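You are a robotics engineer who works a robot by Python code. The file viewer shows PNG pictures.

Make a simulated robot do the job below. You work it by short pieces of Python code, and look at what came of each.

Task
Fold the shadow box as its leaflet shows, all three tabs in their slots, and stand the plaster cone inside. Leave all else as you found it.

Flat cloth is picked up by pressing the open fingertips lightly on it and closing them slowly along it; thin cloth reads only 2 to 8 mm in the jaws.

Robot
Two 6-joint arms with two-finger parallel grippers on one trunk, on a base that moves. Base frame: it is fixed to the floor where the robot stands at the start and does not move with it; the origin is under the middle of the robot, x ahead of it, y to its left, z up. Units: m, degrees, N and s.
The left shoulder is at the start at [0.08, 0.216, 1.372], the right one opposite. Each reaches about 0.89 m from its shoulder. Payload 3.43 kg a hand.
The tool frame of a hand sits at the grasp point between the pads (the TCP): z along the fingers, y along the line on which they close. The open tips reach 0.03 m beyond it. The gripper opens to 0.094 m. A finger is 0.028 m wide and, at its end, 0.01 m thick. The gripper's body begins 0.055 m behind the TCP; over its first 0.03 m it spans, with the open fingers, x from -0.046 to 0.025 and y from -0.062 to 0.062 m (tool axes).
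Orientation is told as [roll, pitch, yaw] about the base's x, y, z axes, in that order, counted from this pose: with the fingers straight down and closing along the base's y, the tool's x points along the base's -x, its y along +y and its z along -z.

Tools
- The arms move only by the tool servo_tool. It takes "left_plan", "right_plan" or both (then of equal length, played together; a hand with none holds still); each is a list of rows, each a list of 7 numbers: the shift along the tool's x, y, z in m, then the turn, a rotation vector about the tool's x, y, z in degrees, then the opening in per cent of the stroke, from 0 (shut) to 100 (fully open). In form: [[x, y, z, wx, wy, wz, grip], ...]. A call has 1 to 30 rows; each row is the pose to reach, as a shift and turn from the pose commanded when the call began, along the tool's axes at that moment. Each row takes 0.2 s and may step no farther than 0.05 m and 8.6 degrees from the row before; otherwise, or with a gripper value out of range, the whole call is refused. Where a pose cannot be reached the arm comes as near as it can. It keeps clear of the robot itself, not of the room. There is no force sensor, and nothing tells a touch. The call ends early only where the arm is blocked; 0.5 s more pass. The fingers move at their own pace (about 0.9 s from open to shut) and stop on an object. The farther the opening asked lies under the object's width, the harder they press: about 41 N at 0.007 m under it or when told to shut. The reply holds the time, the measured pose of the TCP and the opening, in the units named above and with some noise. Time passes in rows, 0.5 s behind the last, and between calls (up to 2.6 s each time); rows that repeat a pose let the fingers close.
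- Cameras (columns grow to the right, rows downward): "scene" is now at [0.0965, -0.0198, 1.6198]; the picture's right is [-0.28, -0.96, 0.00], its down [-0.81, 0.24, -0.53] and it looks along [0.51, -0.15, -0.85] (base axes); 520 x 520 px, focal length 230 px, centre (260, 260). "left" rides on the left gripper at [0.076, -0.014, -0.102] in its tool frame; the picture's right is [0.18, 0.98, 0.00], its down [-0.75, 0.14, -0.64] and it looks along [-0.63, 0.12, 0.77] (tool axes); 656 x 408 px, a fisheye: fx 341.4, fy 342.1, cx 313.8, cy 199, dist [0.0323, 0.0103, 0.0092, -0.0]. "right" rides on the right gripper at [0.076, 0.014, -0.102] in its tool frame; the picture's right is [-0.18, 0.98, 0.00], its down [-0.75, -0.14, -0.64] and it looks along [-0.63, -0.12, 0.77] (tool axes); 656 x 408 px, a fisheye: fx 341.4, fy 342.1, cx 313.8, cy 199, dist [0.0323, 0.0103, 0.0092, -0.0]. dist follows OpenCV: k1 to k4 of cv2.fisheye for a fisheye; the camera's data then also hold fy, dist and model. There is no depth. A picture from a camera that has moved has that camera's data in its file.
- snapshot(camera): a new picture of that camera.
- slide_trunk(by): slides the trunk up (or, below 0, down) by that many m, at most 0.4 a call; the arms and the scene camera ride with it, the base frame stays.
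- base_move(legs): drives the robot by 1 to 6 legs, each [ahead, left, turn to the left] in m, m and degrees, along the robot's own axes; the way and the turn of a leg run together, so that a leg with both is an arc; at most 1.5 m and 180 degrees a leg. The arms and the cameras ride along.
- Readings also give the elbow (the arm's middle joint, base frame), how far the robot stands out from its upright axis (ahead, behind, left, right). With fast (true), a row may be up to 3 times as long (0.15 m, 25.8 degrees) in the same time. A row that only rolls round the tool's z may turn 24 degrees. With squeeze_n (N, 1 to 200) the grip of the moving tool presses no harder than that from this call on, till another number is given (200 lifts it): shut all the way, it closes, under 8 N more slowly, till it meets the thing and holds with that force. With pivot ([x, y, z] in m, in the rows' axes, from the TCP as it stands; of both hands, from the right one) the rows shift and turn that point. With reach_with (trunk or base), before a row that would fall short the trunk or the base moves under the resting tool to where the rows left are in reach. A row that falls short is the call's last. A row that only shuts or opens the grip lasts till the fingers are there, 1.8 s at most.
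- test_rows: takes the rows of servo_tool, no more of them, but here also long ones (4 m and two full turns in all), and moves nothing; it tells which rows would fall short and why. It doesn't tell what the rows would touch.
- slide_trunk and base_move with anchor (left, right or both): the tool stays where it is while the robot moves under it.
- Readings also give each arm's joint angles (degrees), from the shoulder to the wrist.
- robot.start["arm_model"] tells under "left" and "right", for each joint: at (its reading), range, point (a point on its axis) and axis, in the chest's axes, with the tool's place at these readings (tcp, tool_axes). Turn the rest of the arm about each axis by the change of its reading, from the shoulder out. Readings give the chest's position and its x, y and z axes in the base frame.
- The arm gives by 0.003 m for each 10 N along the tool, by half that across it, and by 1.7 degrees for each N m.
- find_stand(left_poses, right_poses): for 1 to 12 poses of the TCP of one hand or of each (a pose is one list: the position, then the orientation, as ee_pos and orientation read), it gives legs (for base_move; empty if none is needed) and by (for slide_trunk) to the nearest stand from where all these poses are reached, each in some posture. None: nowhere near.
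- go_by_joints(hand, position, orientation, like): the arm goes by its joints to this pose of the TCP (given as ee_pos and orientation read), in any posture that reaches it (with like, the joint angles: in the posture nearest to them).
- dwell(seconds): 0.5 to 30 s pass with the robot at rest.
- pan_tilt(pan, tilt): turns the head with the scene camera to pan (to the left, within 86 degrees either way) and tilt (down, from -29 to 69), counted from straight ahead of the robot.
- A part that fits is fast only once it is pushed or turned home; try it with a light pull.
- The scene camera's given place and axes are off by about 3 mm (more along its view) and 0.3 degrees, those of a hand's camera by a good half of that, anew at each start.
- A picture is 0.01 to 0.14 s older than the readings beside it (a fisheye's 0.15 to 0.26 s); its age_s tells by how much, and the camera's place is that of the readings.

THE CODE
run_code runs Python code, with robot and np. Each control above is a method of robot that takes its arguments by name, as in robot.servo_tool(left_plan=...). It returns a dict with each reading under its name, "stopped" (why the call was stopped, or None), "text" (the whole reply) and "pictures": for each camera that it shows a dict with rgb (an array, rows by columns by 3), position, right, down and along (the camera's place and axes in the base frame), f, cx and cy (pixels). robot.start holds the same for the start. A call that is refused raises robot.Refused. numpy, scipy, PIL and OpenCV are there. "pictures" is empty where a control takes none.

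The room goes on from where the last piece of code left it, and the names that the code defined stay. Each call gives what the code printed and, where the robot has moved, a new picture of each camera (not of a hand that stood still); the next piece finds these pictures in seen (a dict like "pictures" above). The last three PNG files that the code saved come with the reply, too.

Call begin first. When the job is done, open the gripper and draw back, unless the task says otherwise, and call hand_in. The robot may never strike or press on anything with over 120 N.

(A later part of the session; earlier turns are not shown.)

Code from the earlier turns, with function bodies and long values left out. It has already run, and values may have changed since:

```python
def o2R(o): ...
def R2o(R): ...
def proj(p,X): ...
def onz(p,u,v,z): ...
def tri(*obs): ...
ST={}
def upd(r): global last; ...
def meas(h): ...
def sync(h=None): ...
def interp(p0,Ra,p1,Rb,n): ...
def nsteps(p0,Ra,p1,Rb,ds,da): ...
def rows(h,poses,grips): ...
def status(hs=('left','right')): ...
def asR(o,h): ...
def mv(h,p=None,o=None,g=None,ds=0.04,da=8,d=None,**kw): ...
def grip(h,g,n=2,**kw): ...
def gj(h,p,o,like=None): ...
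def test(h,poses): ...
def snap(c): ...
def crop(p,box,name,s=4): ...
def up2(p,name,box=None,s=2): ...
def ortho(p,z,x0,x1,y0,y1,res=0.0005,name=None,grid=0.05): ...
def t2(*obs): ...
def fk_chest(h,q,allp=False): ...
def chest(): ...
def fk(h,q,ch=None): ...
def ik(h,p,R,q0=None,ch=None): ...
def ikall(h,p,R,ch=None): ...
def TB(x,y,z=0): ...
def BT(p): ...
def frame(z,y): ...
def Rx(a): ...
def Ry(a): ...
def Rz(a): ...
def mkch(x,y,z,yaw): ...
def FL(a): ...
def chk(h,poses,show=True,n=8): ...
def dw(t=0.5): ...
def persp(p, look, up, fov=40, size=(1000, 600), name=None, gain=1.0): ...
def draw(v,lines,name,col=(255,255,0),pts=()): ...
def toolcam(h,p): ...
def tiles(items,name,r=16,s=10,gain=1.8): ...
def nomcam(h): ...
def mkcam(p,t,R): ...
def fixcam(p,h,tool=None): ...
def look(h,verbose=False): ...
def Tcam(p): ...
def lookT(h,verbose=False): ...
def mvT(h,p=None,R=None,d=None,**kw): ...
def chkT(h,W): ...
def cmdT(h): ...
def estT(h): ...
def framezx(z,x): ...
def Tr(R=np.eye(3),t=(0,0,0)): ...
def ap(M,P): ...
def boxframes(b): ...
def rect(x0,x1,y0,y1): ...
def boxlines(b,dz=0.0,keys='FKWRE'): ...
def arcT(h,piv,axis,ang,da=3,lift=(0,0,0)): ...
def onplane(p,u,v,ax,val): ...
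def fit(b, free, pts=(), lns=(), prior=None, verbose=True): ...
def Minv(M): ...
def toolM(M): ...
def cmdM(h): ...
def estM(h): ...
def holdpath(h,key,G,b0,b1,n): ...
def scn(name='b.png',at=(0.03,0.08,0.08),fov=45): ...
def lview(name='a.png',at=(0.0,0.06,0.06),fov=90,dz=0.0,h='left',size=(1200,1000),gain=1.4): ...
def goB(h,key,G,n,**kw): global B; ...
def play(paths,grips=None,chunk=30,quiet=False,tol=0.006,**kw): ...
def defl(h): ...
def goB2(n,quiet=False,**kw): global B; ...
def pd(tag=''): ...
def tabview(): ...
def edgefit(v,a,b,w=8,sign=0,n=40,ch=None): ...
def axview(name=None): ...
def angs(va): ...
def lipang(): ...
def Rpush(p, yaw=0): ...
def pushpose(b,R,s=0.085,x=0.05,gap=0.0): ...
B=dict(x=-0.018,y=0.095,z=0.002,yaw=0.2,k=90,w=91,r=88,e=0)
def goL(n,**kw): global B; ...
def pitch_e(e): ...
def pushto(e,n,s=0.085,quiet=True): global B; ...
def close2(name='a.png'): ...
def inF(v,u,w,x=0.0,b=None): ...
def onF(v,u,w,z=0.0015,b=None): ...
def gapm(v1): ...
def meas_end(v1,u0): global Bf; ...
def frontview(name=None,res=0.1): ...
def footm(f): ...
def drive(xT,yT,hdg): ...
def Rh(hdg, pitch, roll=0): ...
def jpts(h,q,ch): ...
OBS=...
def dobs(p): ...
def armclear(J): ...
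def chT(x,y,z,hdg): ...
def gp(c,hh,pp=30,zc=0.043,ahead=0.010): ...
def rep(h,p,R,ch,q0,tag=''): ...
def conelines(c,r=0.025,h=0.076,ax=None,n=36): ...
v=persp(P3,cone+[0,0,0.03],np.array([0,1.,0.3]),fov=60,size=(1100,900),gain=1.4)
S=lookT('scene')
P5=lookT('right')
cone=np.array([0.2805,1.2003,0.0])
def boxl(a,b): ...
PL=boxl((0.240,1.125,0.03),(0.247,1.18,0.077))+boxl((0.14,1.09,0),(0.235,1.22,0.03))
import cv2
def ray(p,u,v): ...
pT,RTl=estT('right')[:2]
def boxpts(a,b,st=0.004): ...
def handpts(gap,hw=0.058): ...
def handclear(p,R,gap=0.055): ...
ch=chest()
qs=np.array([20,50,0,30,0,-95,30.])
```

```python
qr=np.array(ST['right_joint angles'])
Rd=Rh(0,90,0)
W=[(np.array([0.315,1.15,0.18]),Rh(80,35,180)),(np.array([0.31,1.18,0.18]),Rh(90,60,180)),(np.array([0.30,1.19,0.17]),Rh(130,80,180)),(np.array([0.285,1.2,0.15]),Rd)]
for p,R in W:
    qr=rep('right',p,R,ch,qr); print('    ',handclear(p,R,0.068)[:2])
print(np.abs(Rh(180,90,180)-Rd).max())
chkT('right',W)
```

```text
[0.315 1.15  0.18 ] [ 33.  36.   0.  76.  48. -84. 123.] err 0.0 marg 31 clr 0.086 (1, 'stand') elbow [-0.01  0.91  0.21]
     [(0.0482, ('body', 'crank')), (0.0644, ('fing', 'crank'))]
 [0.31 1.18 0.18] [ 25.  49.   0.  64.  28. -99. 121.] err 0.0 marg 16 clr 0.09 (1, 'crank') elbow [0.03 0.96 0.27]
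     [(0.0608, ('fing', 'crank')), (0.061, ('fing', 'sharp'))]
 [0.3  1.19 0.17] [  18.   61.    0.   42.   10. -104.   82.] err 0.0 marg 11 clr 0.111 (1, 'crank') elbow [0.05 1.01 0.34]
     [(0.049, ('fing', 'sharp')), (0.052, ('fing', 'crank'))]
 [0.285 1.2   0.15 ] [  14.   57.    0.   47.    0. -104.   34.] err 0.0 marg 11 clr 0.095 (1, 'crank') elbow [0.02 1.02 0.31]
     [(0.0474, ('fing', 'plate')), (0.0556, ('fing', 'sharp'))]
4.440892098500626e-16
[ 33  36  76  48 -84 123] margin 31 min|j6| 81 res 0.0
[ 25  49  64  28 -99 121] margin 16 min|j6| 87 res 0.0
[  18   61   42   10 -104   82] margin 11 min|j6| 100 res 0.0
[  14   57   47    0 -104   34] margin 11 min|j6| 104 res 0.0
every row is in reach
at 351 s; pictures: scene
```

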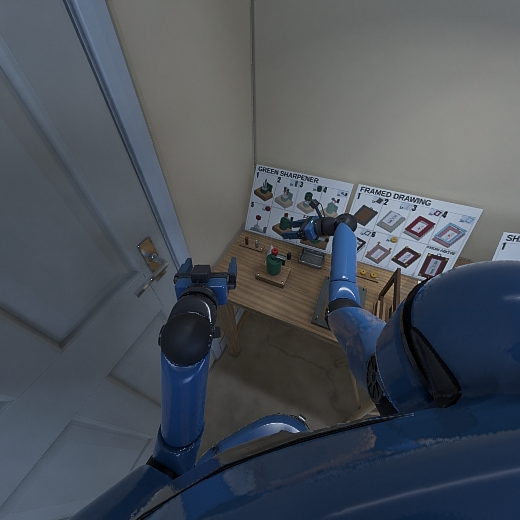

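```python
for p,R in W: mvT('right',p,R,ds=0.025,da=6,quiet=True)
dw(0.7); status()
P6=lookT('right')
v=persp(P6,cone+[0,0,0.03],np.array([1.,0,0.3]),fov=55,size=(1100,900),gain=1.5)
draw(v,conelines(cone,h=0.07)+PL[:12],'a.png')
S=lookT('scene')
v2=persp(S,np.array([0.25,1.17,0.14]),np.array([0,0,1.]),fov=30,size=(1000,800),name='b.png',gain=1.3)
```

```text
left [0.769  0.8771 1.0851] [0.2, -70.2, 4.2] gap 0.0941 err mm [ 0.   0.  -0.2] deg [ 0.  -0.1 -0. ] q [-46.7, 12.8, 0.0, 141.2, -21.5, -85.7, 9.8]
right [1.1276 0.7323 0.8992] [-0.1, 0.2, -19.6] gap 0.068 err mm [ 0.4 -0.7 -0.8] deg [-0.   0.2 -0.1] q [13.9, 57.0, 0.0, 47.1, 0.0, -104.3, 34.0]
at 358 s; pictures: scene, right, a.png, b.png
```

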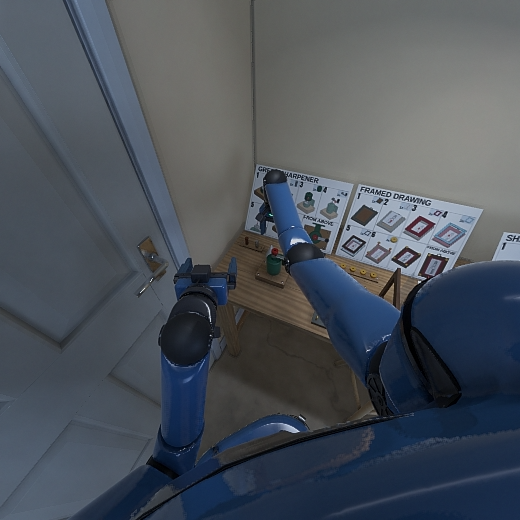

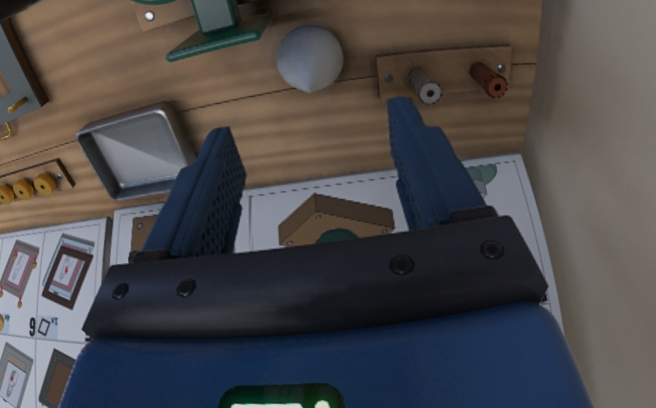

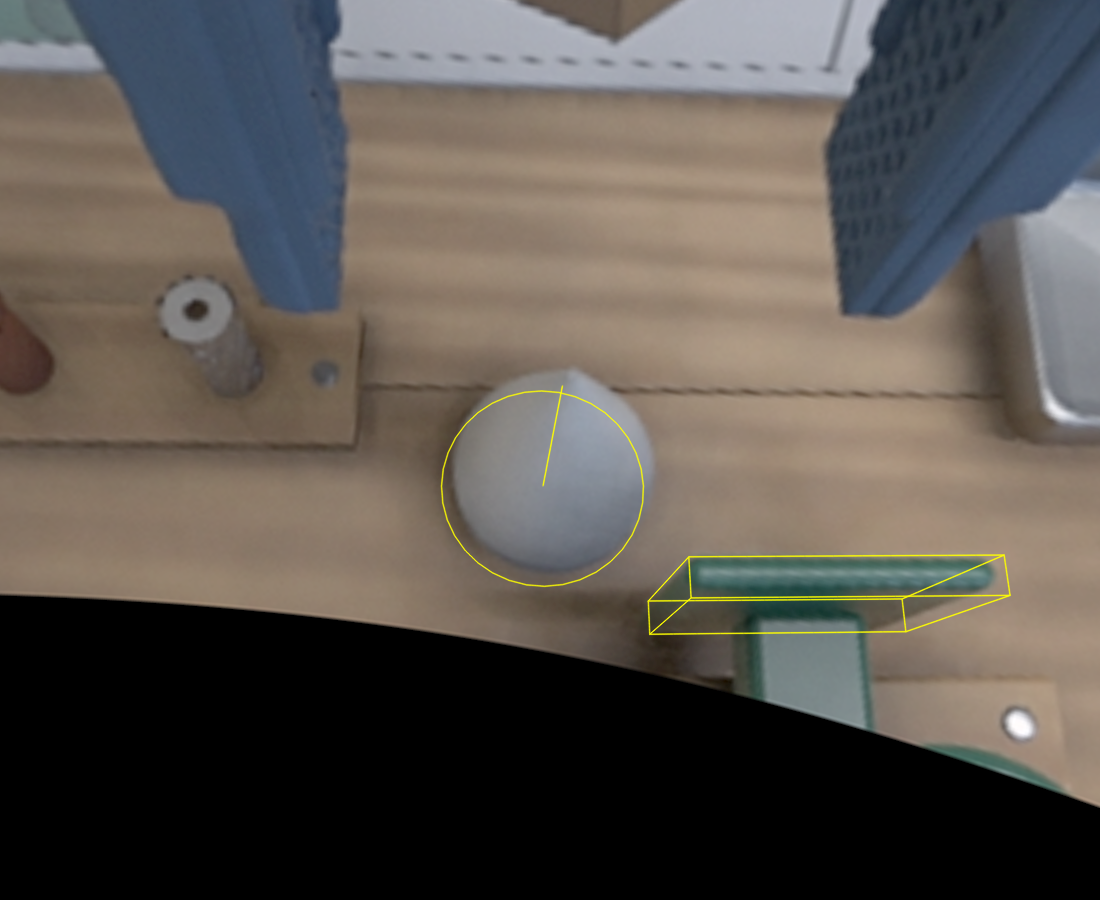

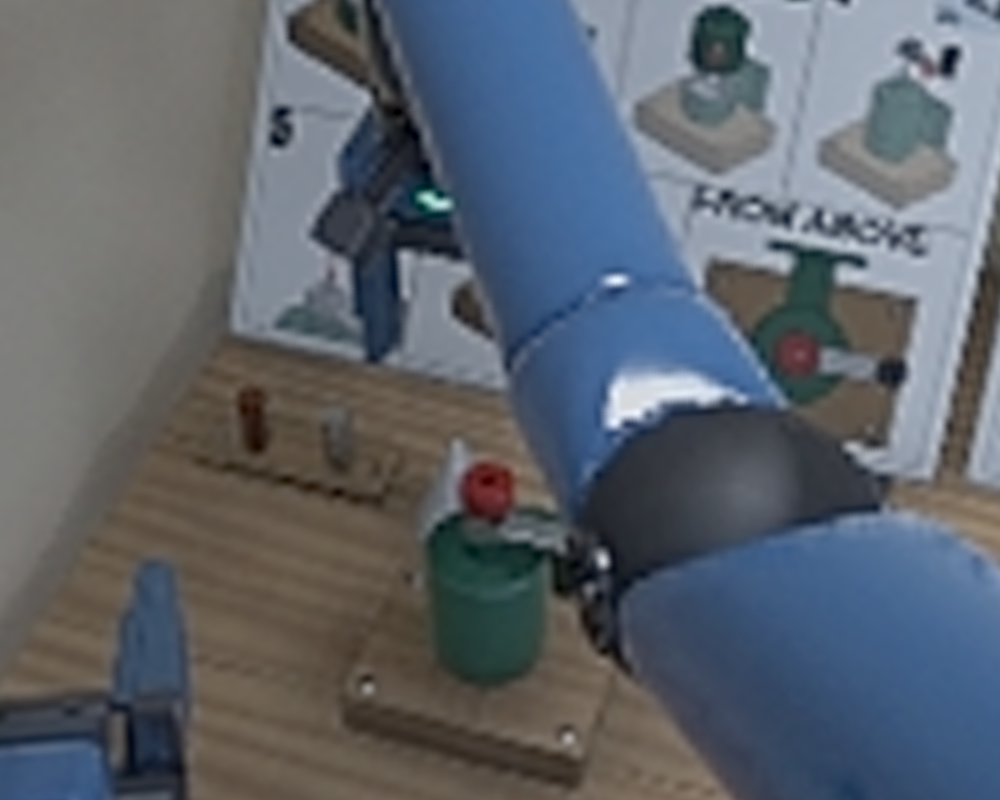

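```python
print(onplane(v,554,470,2,0.0), onplane(v,573,370,2,0.07))
cone=np.array([0.2835,1.198,0])
mvT('right',cone+[0,0,0.105],Rd,g=62,ds=0.015)
dw(0.7)
P7=lookT('right')
v=persp(P7,cone+[0,0,0.03],np.array([1.,0,0.3]),fov=55,size=(1100,900),gain=1.5)
draw(v,conelines(cone,h=0.07)+PL[:12],'a.png')
S=lookT('scene')
v2=persp(S,np.array([0.25,1.17,0.12]),np.array([0,0,1.]),fov=26,size=(1000,800),name='b.png',gain=1.3)
```

```text
[0.2846 1.1975 0.    ] [0.2836 1.1983 0.07  ]
right [1.1244 0.7312 0.8546] [-0.1, 0.2, -19.6] gap 0.0581 err mm [-0.7 -0.5 -0.4] deg [-0.   0.2 -0.1] q [13.9, 55.2, 0.0, 42.8, 0.0, -98.2, 33.9]
at 360 s; pictures: scene, right, a.png, b.png
```

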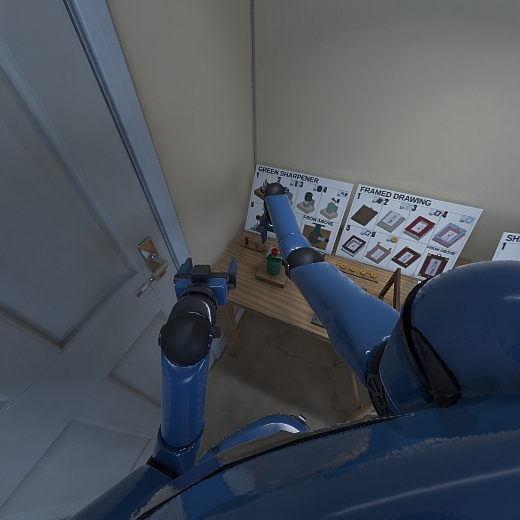

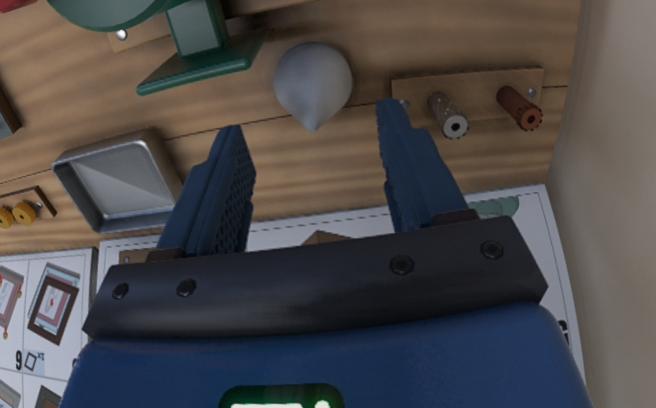

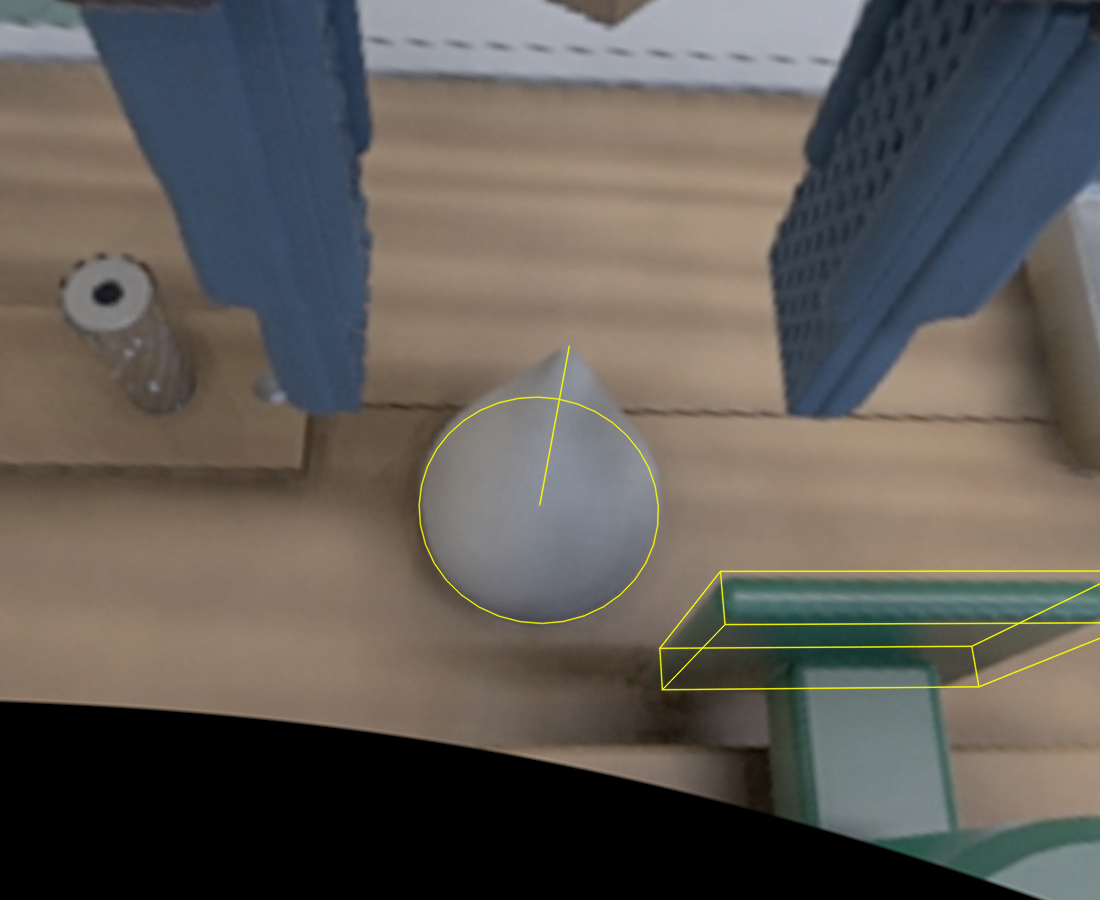

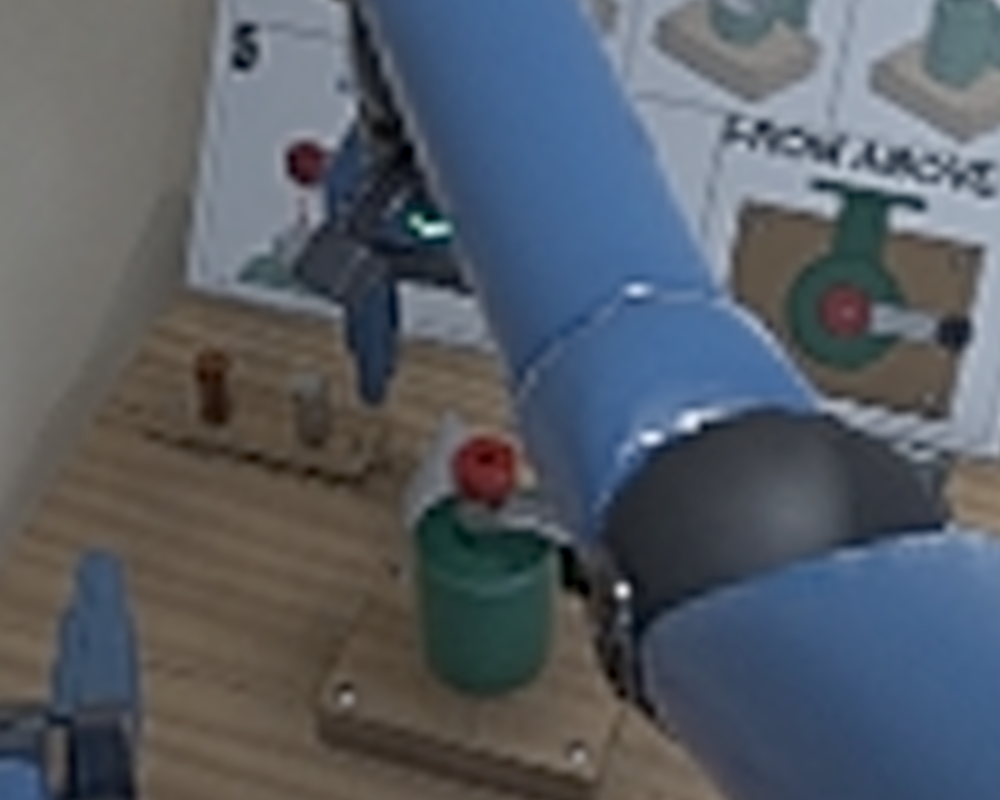

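```python
mvT('right',cone+[0.0003,0,0.051],Rd,ds=0.01)
dw(0.5)
P8=lookT('right')
v=persp(P8,cone+[0,0,0.03],np.array([1.,0,0.3]),fov=55,size=(1000,800),gain=1.5)
draw(v,conelines(cone,h=0.07),'a.png')
o,d=ray(P8,313,200)
```

```text
right [1.1255 0.7311 0.8006] [-0.1, 0.2, -19.6] gap 0.0581 err mm [ 0.1 -0.5 -0.4] deg [-0.   0.2 -0.1] q [14.0, 57.1, 0.0, 29.0, 0.0, -86.4, 33.8]
at 362 s; pictures: scene, right, a.png
```

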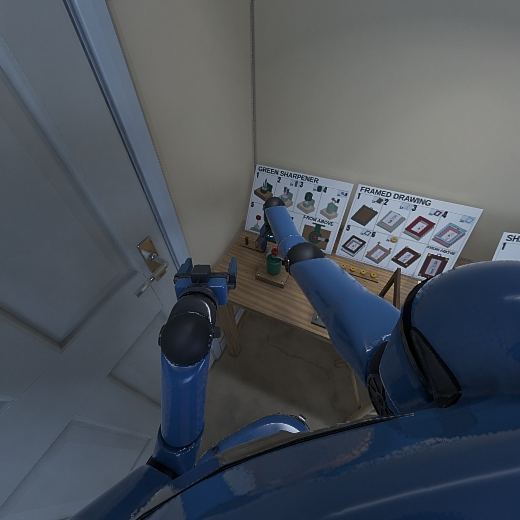

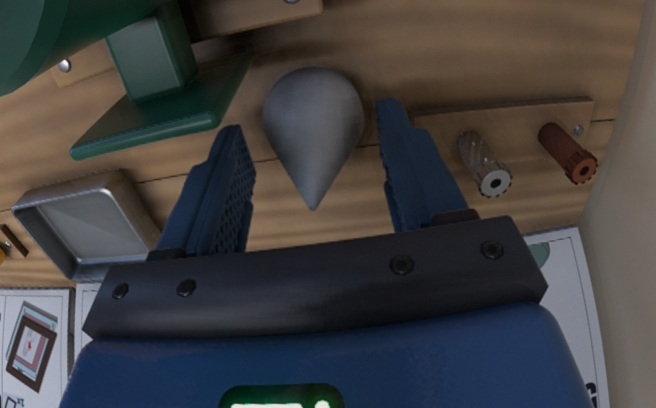

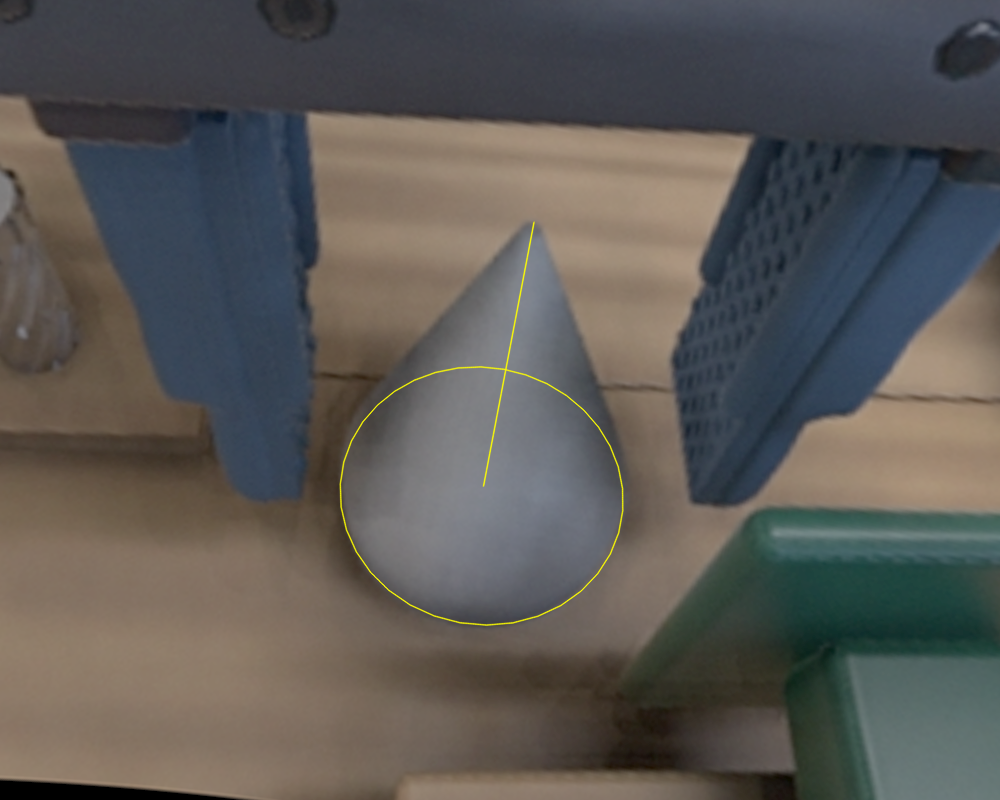

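```python
grip('right',45,n=2,squeeze_n=12)
grip('right',0,n=3,squeeze_n=12)
dw(0.5); print(ST['right_finger_gap'])
mvT('right',d=[0,0,0.015],ds=0.005)
for i in range(3):
    dw(1.0); print(ST['right_finger_gap'])
P9=lookT('right')
v=persp(P9,cone+[0,0,0.045],np.array([1.,0,0.3]),fov=55,size=(1000,800),gain=1.5)
draw(v,conelines(cone+[0,0,0.015],h=0.07),'a.png')
```

```text
right [1.1255 0.7313 0.803 ] [-0.1, 0.2, -19.6] gap 0.0429 err mm [ 0.1 -0.3  2. ] deg [-0.   0.2 -0.1] q [14.0, 57.3, 0.0, 28.7, 0.0, -86.3, 33.8]
right [1.1251 0.7313 0.8029] [-0.1, 0.2, -19.6] gap 0.0377 err mm [-0.3 -0.3  1.9] deg [-0.   0.2 -0.1] q [14.0, 57.2, 0.0, 28.9, 0.0, -86.4, 33.9]
0.0377
right [1.1258 0.7309 0.8167] [-0.1, 0.3, -19.6] gap 0.0368 err mm [ 0.4 -0.7  0.7] deg [ 0.   0.3 -0.1] q [14.0, 56.1, 0.0, 34.0, 0.1, -90.3, 33.8]
0.0368
0.0368
0.0368
at 369 s; pictures: scene, right, a.png
```

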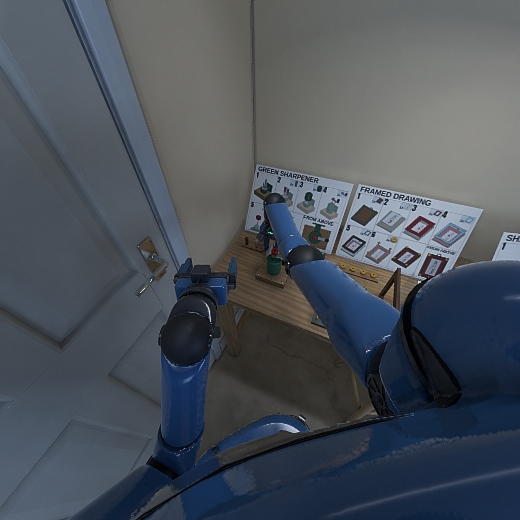

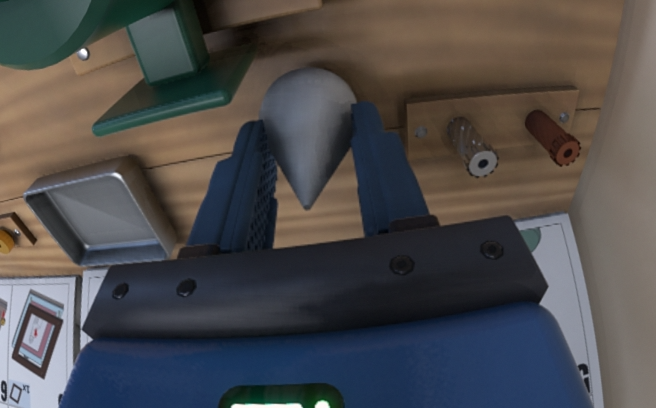

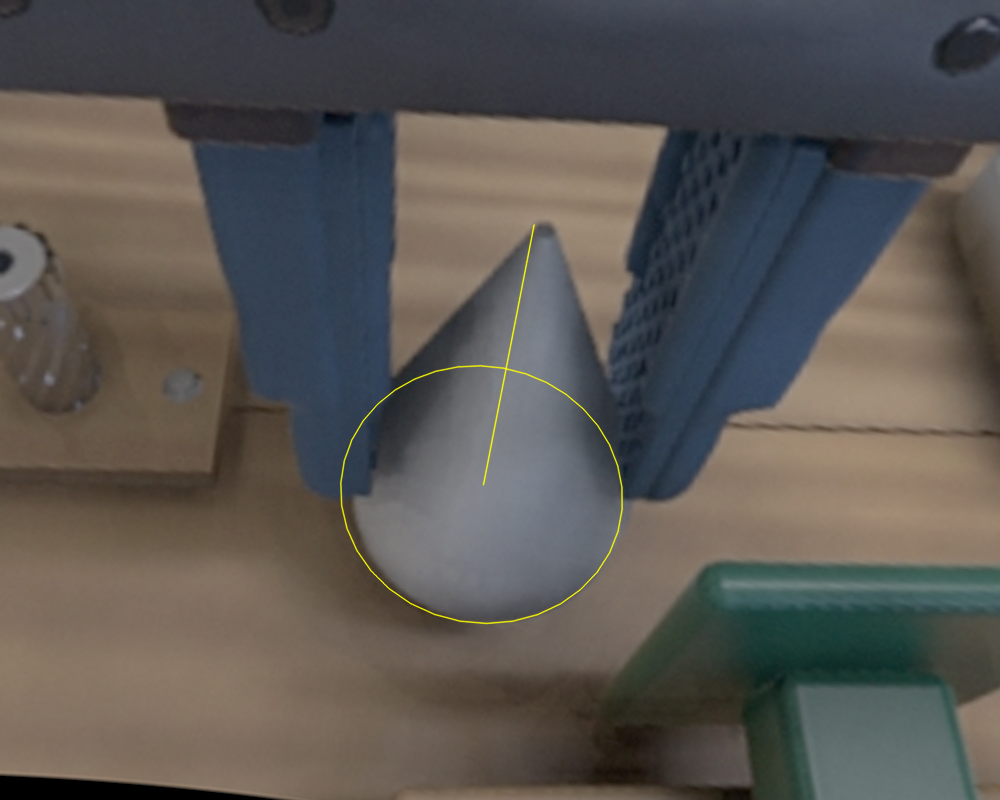

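```python
mvT('right',cone+[0.005,0,0.11],Rd,ds=0.015)
upd(robot.slide_trunk(by=0.24)); dw(); sync(); status()
ch=chest(); qr=np.array(ST['right_joint angles'])
W=[(np.array([0.22,1.14,0.32]),Rh(10,90,0)),(np.array([0.13,1.06,0.29]),Rh(30,90,0))]
for p,R in W: qr=rep('right',p,R,ch,qr)
chkT('right',W)
```

```text
right [1.1303 0.73   0.8606] [-0.1, 0.2, -19.6] gap 0.0368 err mm [0.4 0.  0.6] deg [-0.   0.2 -0.1] q [14.3, 56.5, 0.0, 40.9, 0.1, -97.7, 33.6]
left [0.7688 0.8791 1.326 ] [0.1, -70.2, 4.2] gap 0.0941 err mm [0. 0. 0.] deg [0. 0. 0.] q [-46.7, 13.3, 0.0, 141.2, -21.5, -86.2, 9.6]
right [1.129  0.73   1.0992] [-0.1, 0.2, -19.6] gap 0.0368 err mm [0. 0. 0.] deg [0. 0. 0.] q [14.3, 56.6, 0.0, 41.2, 0.1, -98.1, 33.6]
 [0.22 1.14 0.32] [  15.   36.    0.   75.    0. -111.   22.] err 0.0 marg 4 clr 0.253 (3, 'crank') elbow [-0.04  0.97  0.45]
 [0.13 1.06 0.29] [  18.   16.    0.  102.    0. -118.   -0.] err 0.0 marg -3 clr 0.226 (3, 'crank') elbow [-0.13  0.91  0.38]
[  15   36   75    0 -111   22] margin 4 min|j6| 101 res 0.0
[  18   16  102    0 -118    0] margin -3 min|j6| 112 res 0.0
right hand would fall short: row 2 (row 2: joint 5 at its end (1 is at the shoulder); short by 0.052 m and 9.0 degrees; no clear posture reaches the last pose from here; it does with the base 0.0 m ahead and 0.1 to the left; it does with the tool turned by [12.0, -9.0, 0.0] degrees about the base axes; with reach_with the robot looks for a place from which the rows are in reach)
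at 374 s; pictures: scene, right, left
```

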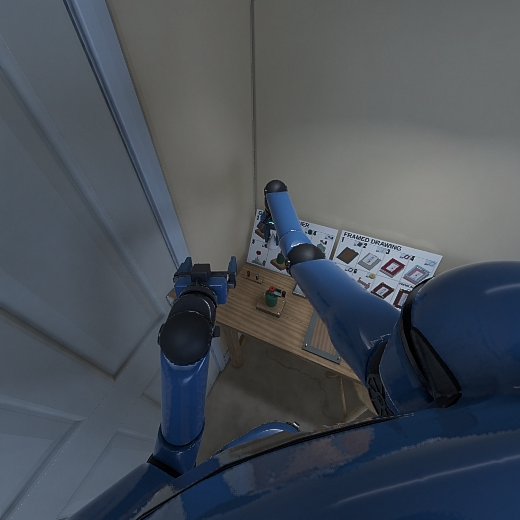

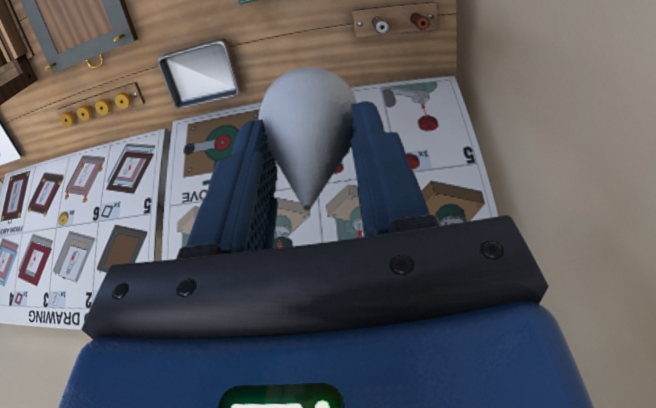

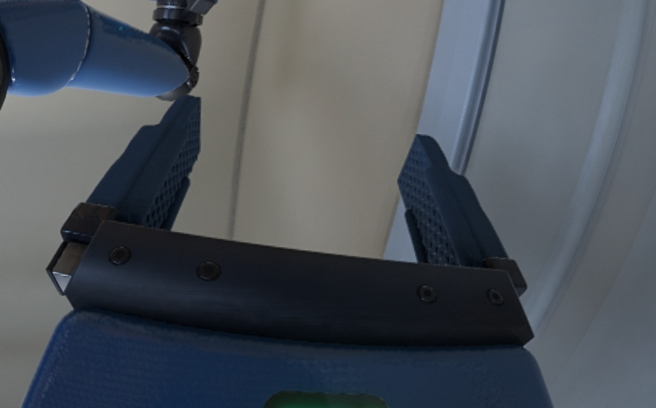

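```python
drive(-0.58,0.74,47.7)
print(ST['right_finger_gap'],cmdT('right')[0])
drive(-0.58,0.74,0)
print(ST['right_finger_gap'],cmdT('right')[0],cmdT('left')[0])
upd(robot.pan_tilt(pan=-30,tilt=50)); dw(0.7)
S=lookT('scene')
v2=persp(S,np.array([0.12,0.3,0.05]),np.array([0,0,1.]),fov=45,size=(1100,800),gain=1.3)
draw(v2,boxlines(B),'b.png')
```

```text
None
[-0.5788  0.739   0.7182] 47.95636291459514 [0.755, 0.409, 0.373, 0.425]
0.0368 [0.1703 1.0105 0.3502]
None
[-0.5792  0.7392  0.7191] -0.44443417736140134 [0.755, 0.371, 0.371, 0.425]
0.0368 [0.1205 0.36   0.3503] [-0.1249  0.6626  0.5741]
at 382 s; pictures: scene, right, left, b.png
```

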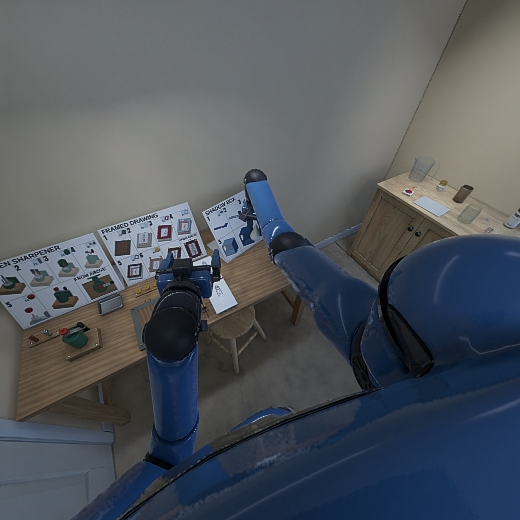

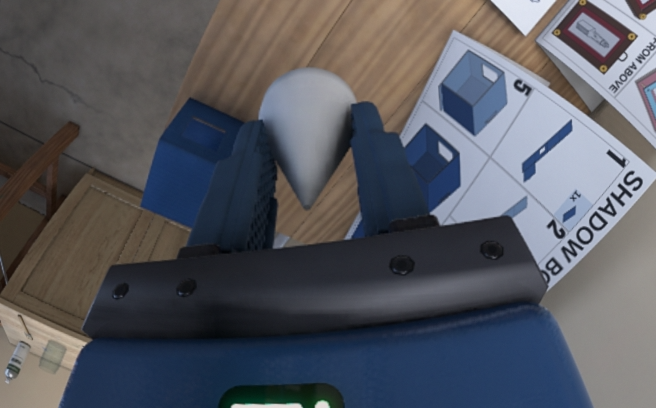

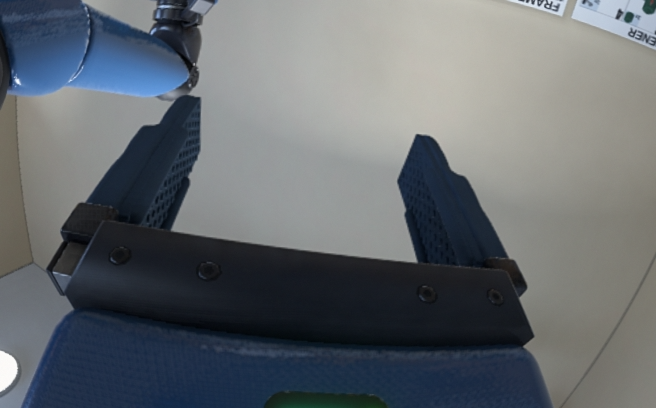

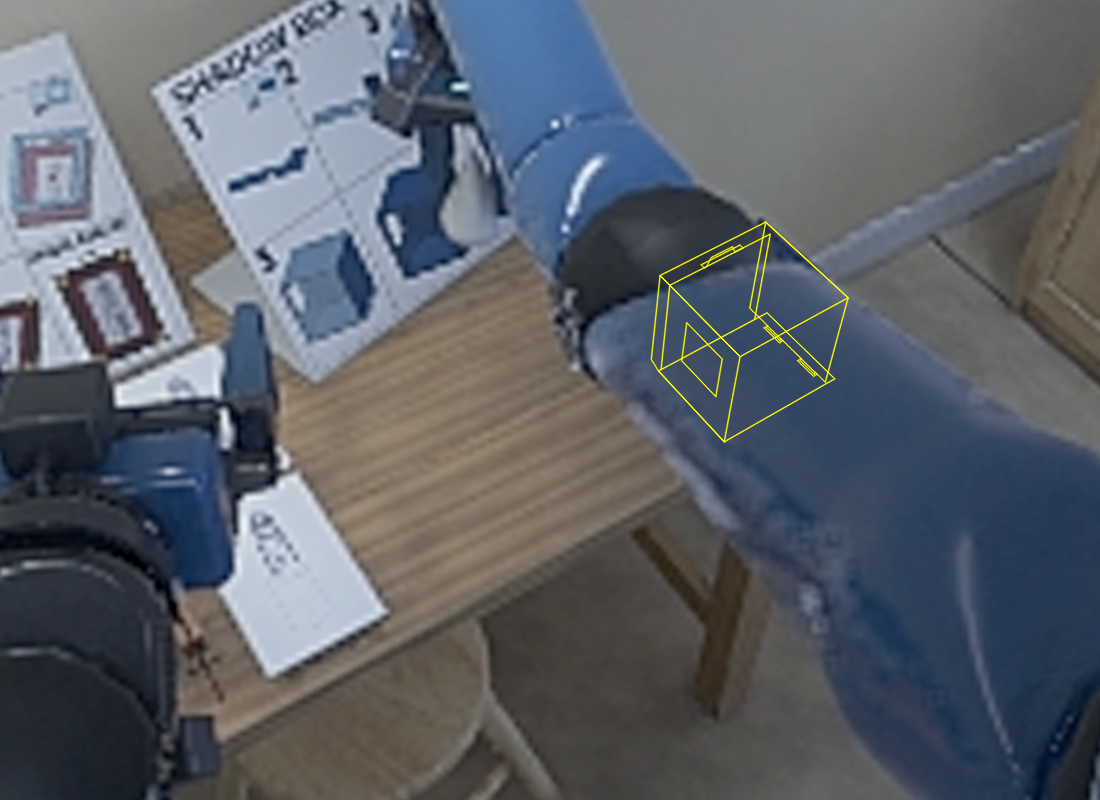

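```python
print(onplane(v2,317,383,2,0),onplane(v2,515,238,2,0),onplane(v2,387,612,2,0))
upd(robot.slide_trunk(by=-0.22)); dw(); sync()
pc,Rc=cmdT('right'); print(pc,Rc.round(3))
hd=np.degrees(np.arctan2(-Rc[1,0],-Rc[0,0])); print(hd)
Rs=Rh(hd,90,0)
mvT('right',np.array([0.115,0.35,0.075]),Rs,ds=0.015)
dw(0.5)
P10=lookT('right')
v=persp(P10,np.array([0.115,0.35,0.05]),np.array([1.,0,0.3]),fov=60,size=(1000,800),gain=1.5)
draw(v,conelines([0.115,0.35,0.075-0.053],h=0.07),'a.png')
S=lookT('scene')
v2=persp(S,np.array([0.115,0.35,0.05]),np.array([0,0,1.]),fov=22,size=(1000,800),gain=1.3)
draw(v2,conelines([0.115,0.35,0.075-0.053],h=0.07),'b.png')
```

```text
[0.2909 0.4502 0.    ] [ 0.3492  0.1913 -0.    ] [0.0413 0.5144 0.    ]
[0.1193 0.3609 0.1304] [[-0.667  0.745 -0.004]
 [ 0.745  0.667  0.001]
 [ 0.003 -0.002 -1.   ]]
-48.199999999999996
right [ 0.6825 -0.0112  0.8256] [-0.1, 0.1, -67.7] gap 0.0368 err mm [-0.7  0.3  0.6] deg [0.1 0.1 0. ] q [15.3, 57.1, 0.0, 30.2, 0.0, -87.5, 32.6]
at 388 s; pictures: scene, right, left, a.png, b.png
```

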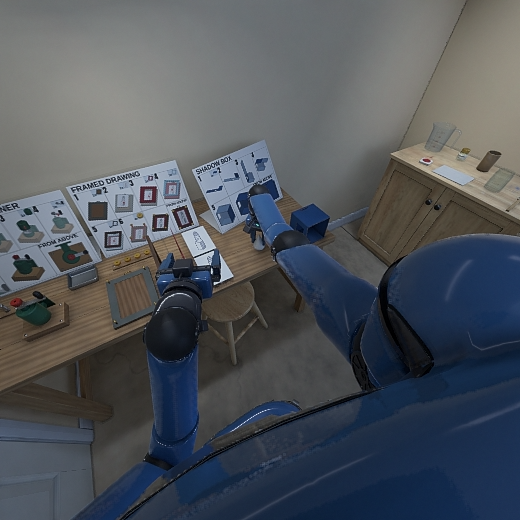

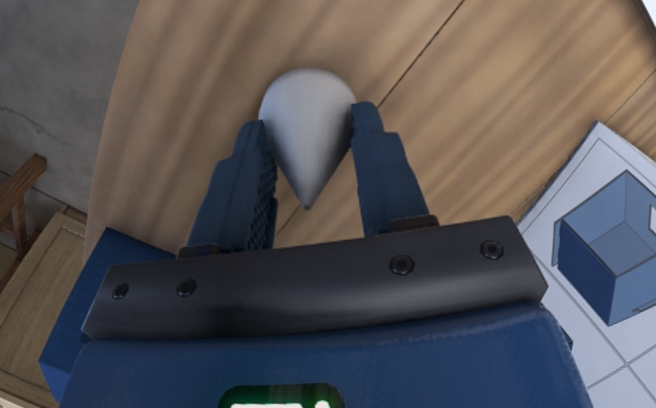

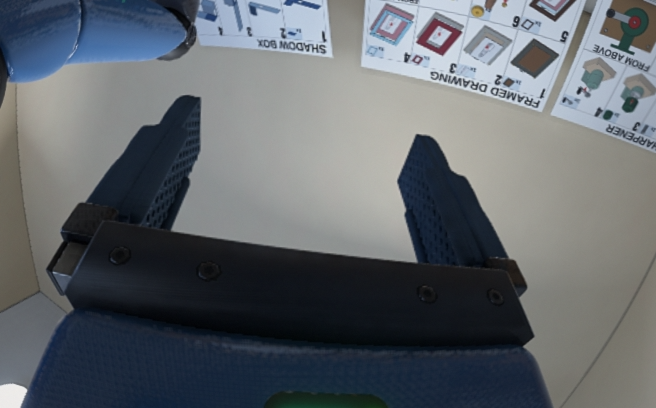

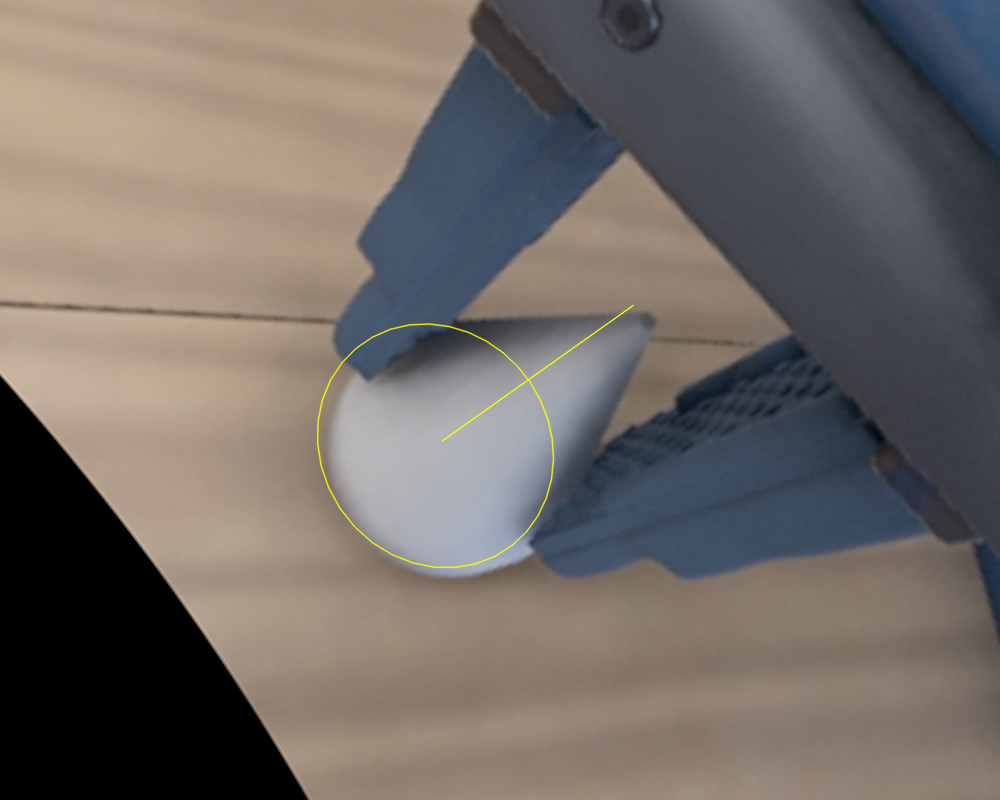

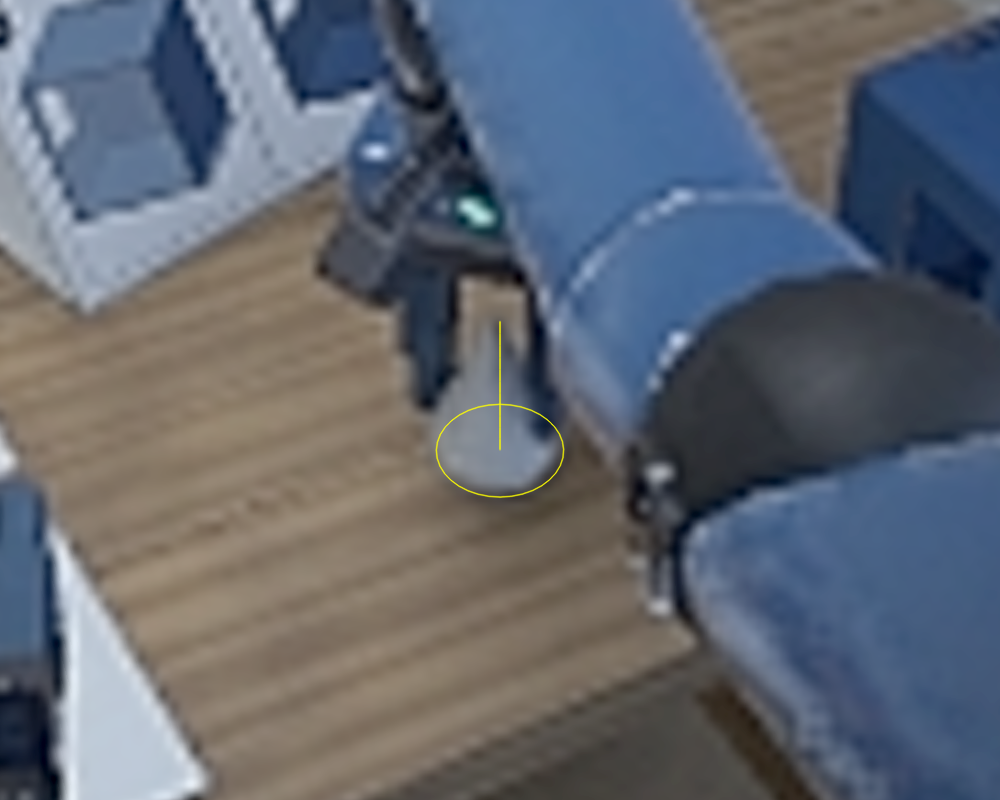

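```python
mvT('right',np.array([0.115,0.35,0.056]),Rs,ds=0.006)
for z in (0.054,0.0525,0.0515):
    mvT('right',np.array([0.115,0.35,z]),Rs,ds=0.003)
grip('right',46,n=2)
grip('right',70,n=2)
mvT('right',np.array([0.115,0.35,0.13]),Rs,ds=0.015)
dw(0.5)
P11=lookT('right')
c3=np.array([0.114,0.349,0])
v=persp(P11,c3+[0,0,0.03],np.array([1.,0,0.3]),fov=40,size=(1000,800),gain=1.5)
draw(v,conelines(c3,h=0.07),'a.png')
```

```text
right [ 0.6832 -0.0127  0.8053] [-0.1, 0.1, -67.7] gap 0.0368 err mm [-0.  -1.2 -0.7] deg [0.1 0.1 0. ] q [15.3, 60.5, 0.0, 20.0, 0.0, -80.7, 32.6]
right [ 0.6849 -0.0128  0.8042] [-0.1, 0.2, -67.7] gap 0.0368 err mm [ 1.7 -1.3  0.2] deg [0.1 0.2 0. ] q [15.3, 61.6, 0.0, 17.6, 0.1, -79.4, 32.6]
right [ 0.683  -0.0107  0.8027] [-0.1, 0.2, -67.7] gap 0.0368 err mm [-0.2  0.8  0.2] deg [0.1 0.2 0. ] q [15.3, 61.5, 0.0, 17.4, 0.1, -79.2, 32.6]
right [ 0.6831 -0.0107  0.8023] [-0.1, 0.1, -67.7] gap 0.0368 err mm [-0.1  0.8  0.8] deg [0.1 0.1 0. ] q [15.3, 62.4, 0.0, 15.5, 0.1, -78.0, 32.6]
right [ 0.683  -0.0101  0.8018] [-0.1, 0.1, -67.7] gap 0.0433 err mm [-0.2  1.4  0.3] deg [0.1 0.1 0. ] q [15.3, 62.5, 0.0, 15.1, 0.1, -77.8, 32.6]
right [ 0.6831 -0.0102  0.8015] [-0.1, 0.1, -67.7] gap 0.0658 err mm [-0.1  1.3  0. ] deg [0.1 0.1 0. ] q [15.3, 61.4, 0.0, 17.6, 0.0, -79.3, 32.6]
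right [ 0.6834 -0.0116  0.8802] [-0.1, 0.1, -67.7] gap 0.0658 err mm [ 0.2 -0.1  0.2] deg [0.1 0.1 0. ] q [15.2, 56.1, 0.0, 42.6, 0.1, -99.0, 32.6]
at 396 s; pictures: scene, right, a.png
```

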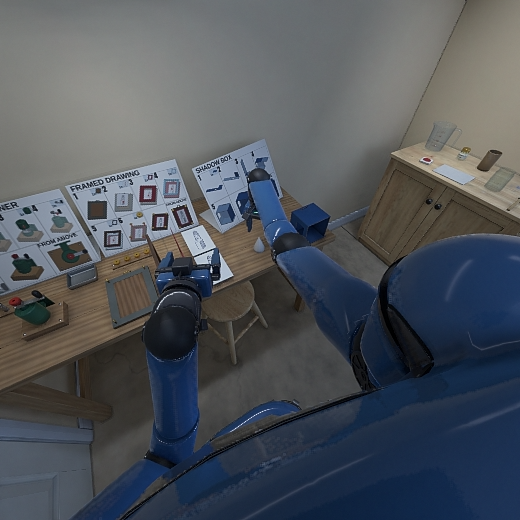

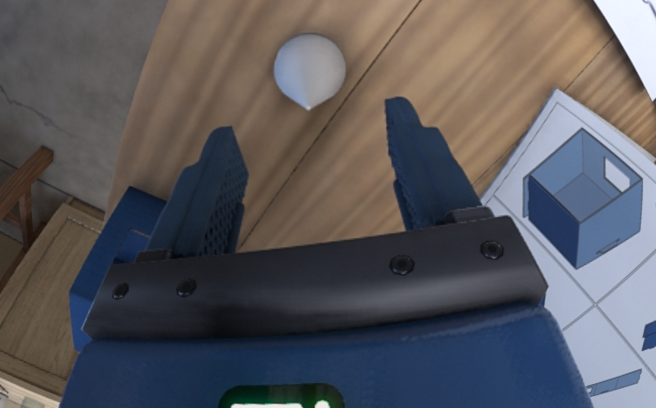

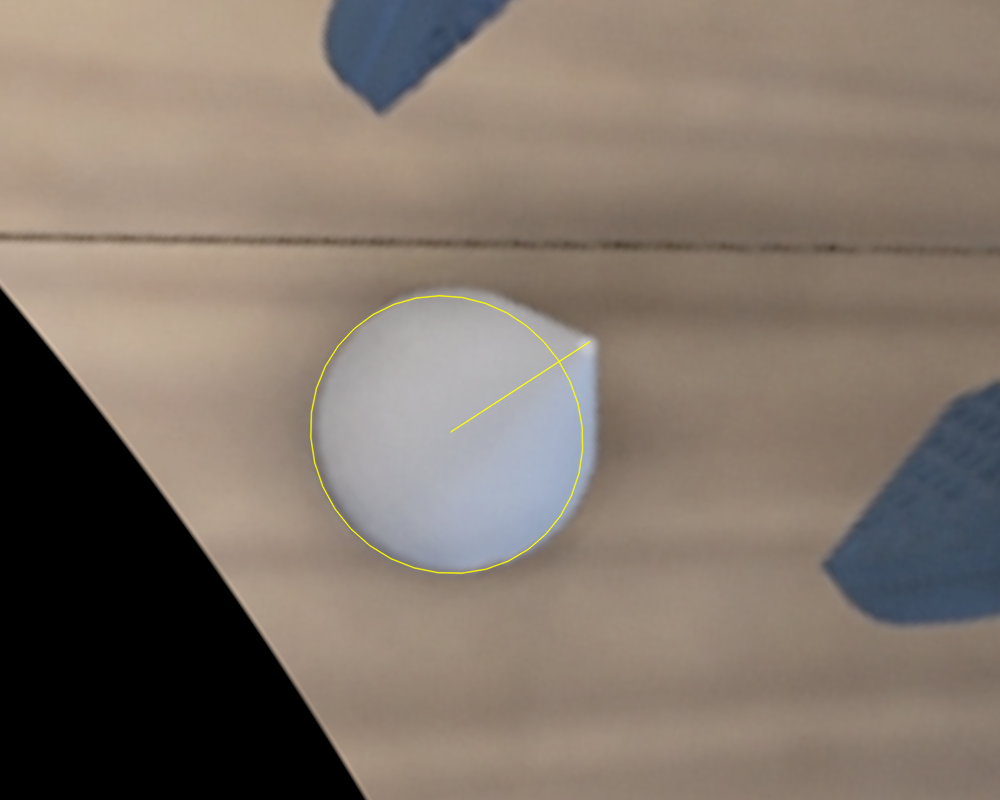

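```python
c3=np.array([0.1148,0.3478,0])
OBS['box']=((0.0235,0.053,0),(0.125,0.176,0.125))
ch=chest(); qr=np.array(ST['right_joint angles'])
pG,RG=gp(c3,30,20,zc=0.039,ahead=0.012)
pPre=pG-0.06*RG[:,2]+[0,0,0.03]
W=[(np.array([0.115,0.35,0.16]),Rh(90,80,180)),(np.array([0.10,0.35,0.17]),Rh(50,58,180)),(np.array([0.07,0.33,0.16]),Rh(32,32,180)),(pPre,RG)]
for p,R in W+[(pG,RG)]:
    qr=rep('right',p,R,ch,qr); print('    ',handclear(p,R,0.066)[:2])
cb=np.array([0.071,0.114,0.0035])
pI,RI=gp(cb,0,20,zc=0.039,ahead=0.012)
for p,R in [(np.array([-0.05,0.27,0.08]),Rh(15,20,180)),(pI+[-0.12,0,0.02],RI),(pI,RI)]:
    qr=rep('right',p,R,ch,qr)
chkT('right',W)
```

```text
[0.115 0.35  0.16 ] [  18.   60.    0.   40.   10. -103.   73.] err 0.0 marg 12 clr 0.181 (3, 'box') elbow [-0.19  0.42  0.34]
     [(0.128, ('fing', 'table')), (0.1442, ('body', 'box'))]
 [0.1  0.35 0.17] [  25.   45.    0.   67.   32. -101.  113.] err 0.0 marg 14 clr 0.154 (3, 'box') elbow [-0.25  0.4   0.26]
     [(0.108, ('body', 'box')), (0.1349, ('fing', 'box'))]
 [0.07 0.33 0.16] [ 34.  28.   0.  83.  51. -82. 120.] err 0.0 marg 33 clr 0.105 (3, 'box') elbow [-0.33  0.41  0.19]
     [(0.0677, ('body', 'box')), (0.0974, ('fing', 'box'))]
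 [0.056 0.314 0.094] [ 38.  23.   0.  71.  67. -71. 102.] err 0.0 marg 44 clr 0.063 (3, 'box') elbow [-0.36  0.41  0.18]
     [(0.0451, ('body', 'box')), (0.059, ('wrist', 'box'))]
 [0.105 0.342 0.043] [ 32.  30.   0.  52.  72. -61.  91.] err 0.0 marg 50 clr 0.044 (3, 'table') elbow [-0.32  0.41  0.2 ]
     [(0.0187, ('body', 'table')), (0.0197, ('fing', 'table'))]
 [-0.05  0.27  0.08] [ 48.   7.   0.  91.  65. -69. 108.] err 0.0 marg 46 clr 0.16 (3, 'box') elbow [-0.45  0.46  0.14]
 [-0.06   0.114  0.067] [ 58.  20.   0.  71.  66. -61. 103.] err 0.0 marg 49 clr 0.166 (3, 'box') elbow [-0.42  0.39  0.17]
 [0.06  0.114 0.047] [ 48.  38.   0.  37.  76. -46.  89.] err 0.0 marg 35 clr 0.046 (3, 'box') elbow [-0.33  0.34  0.23]
[  18   60   40   10 -103   73] margin 12 min|j6| 99 res 0.0
[  25   45   67   32 -101  113] margin 11 min|j6| 101 res 0.0
[ 34  28  83  51 -82 120] margin 16 min|j6| 82 res 0.0
[ 38  23  71  67 -71 102] margin 34 min|j6| 71 res 0.0
every row is in reach
at 396 s; pictures: scene
```

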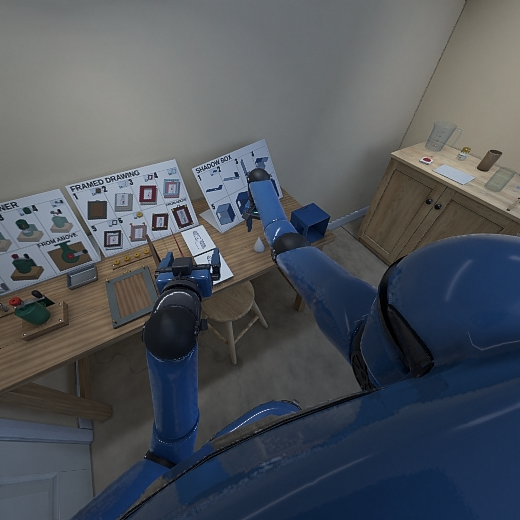

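```python
W2=W[:3]+[(np.array([-0.06,0.27,0.14]),Rh(15,18,180)),(np.array([-0.08,0.125,0.075]),Rh(0,5,180))]
qr=np.array(ST['right_joint angles'])
ok=True
for p,R in W2: qr=rep('right',p,R,ch,qr)
for p,R in W2: mvT('right',p,R,ds=0.03,da=6,g=100,quiet=True)
dw(0.7); status()
P12=lookT('right')
v=persp(P12,np.array([0.06,0.114,0.05]),np.array([0,0,1.]),fov=50,size=(1200,1000),gain=2.2,name='b.png')
draw(v,boxlines(B),'a.png')
```

```text
[0.115 0.35  0.16 ] [  18.   60.    0.   40.   10. -103.   73.] err 0.0 marg 12 clr 0.181 (3, 'box') elbow [-0.19  0.42  0.34]
 [0.1  0.35 0.17] [  25.   45.    0.   67.   32. -101.  113.] err 0.0 marg 14 clr 0.154 (3, 'box') elbow [-0.25  0.4   0.26]
 [0.07 0.33 0.16] [ 34.  28.   0.  83.  51. -82. 120.] err 0.0 marg 33 clr 0.105 (3, 'box') elbow [-0.33  0.41  0.19]
 [-0.06  0.27  0.14] [ 50.   7.   0. 101.  64. -74. 116.] err 0.0 marg 41 clr 0.179 (3, 'box') elbow [-0.45  0.46  0.14]
 [-0.08   0.125  0.075] [ 61.  17.   0.  68.  87. -61.  87.] err 0.0 marg 46 clr 0.186 (3, 'table') elbow [-0.43  0.4   0.16]
left [0.5619 0.362  1.1052] [0.1, -70.2, -43.9] gap 0.0941 err mm [ 0.5 -1.3 -0.6] deg [-0.1 -0.   0. ] q [-46.7, 14.0, 0.0, 141.3, -21.5, -86.9, 9.3]
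right [ 0.4243 -0.1572  0.8253] [-0.1, 84.9, 160.0] gap 0.094 err mm [-0.   1.3  0.3] deg [ 0.   0.1 -0.4] q [60.9, 16.4, 0.0, 68.7, 86.8, -60.7, 87.3]
at 405 s; pictures: scene, right, b.png, a.png
```

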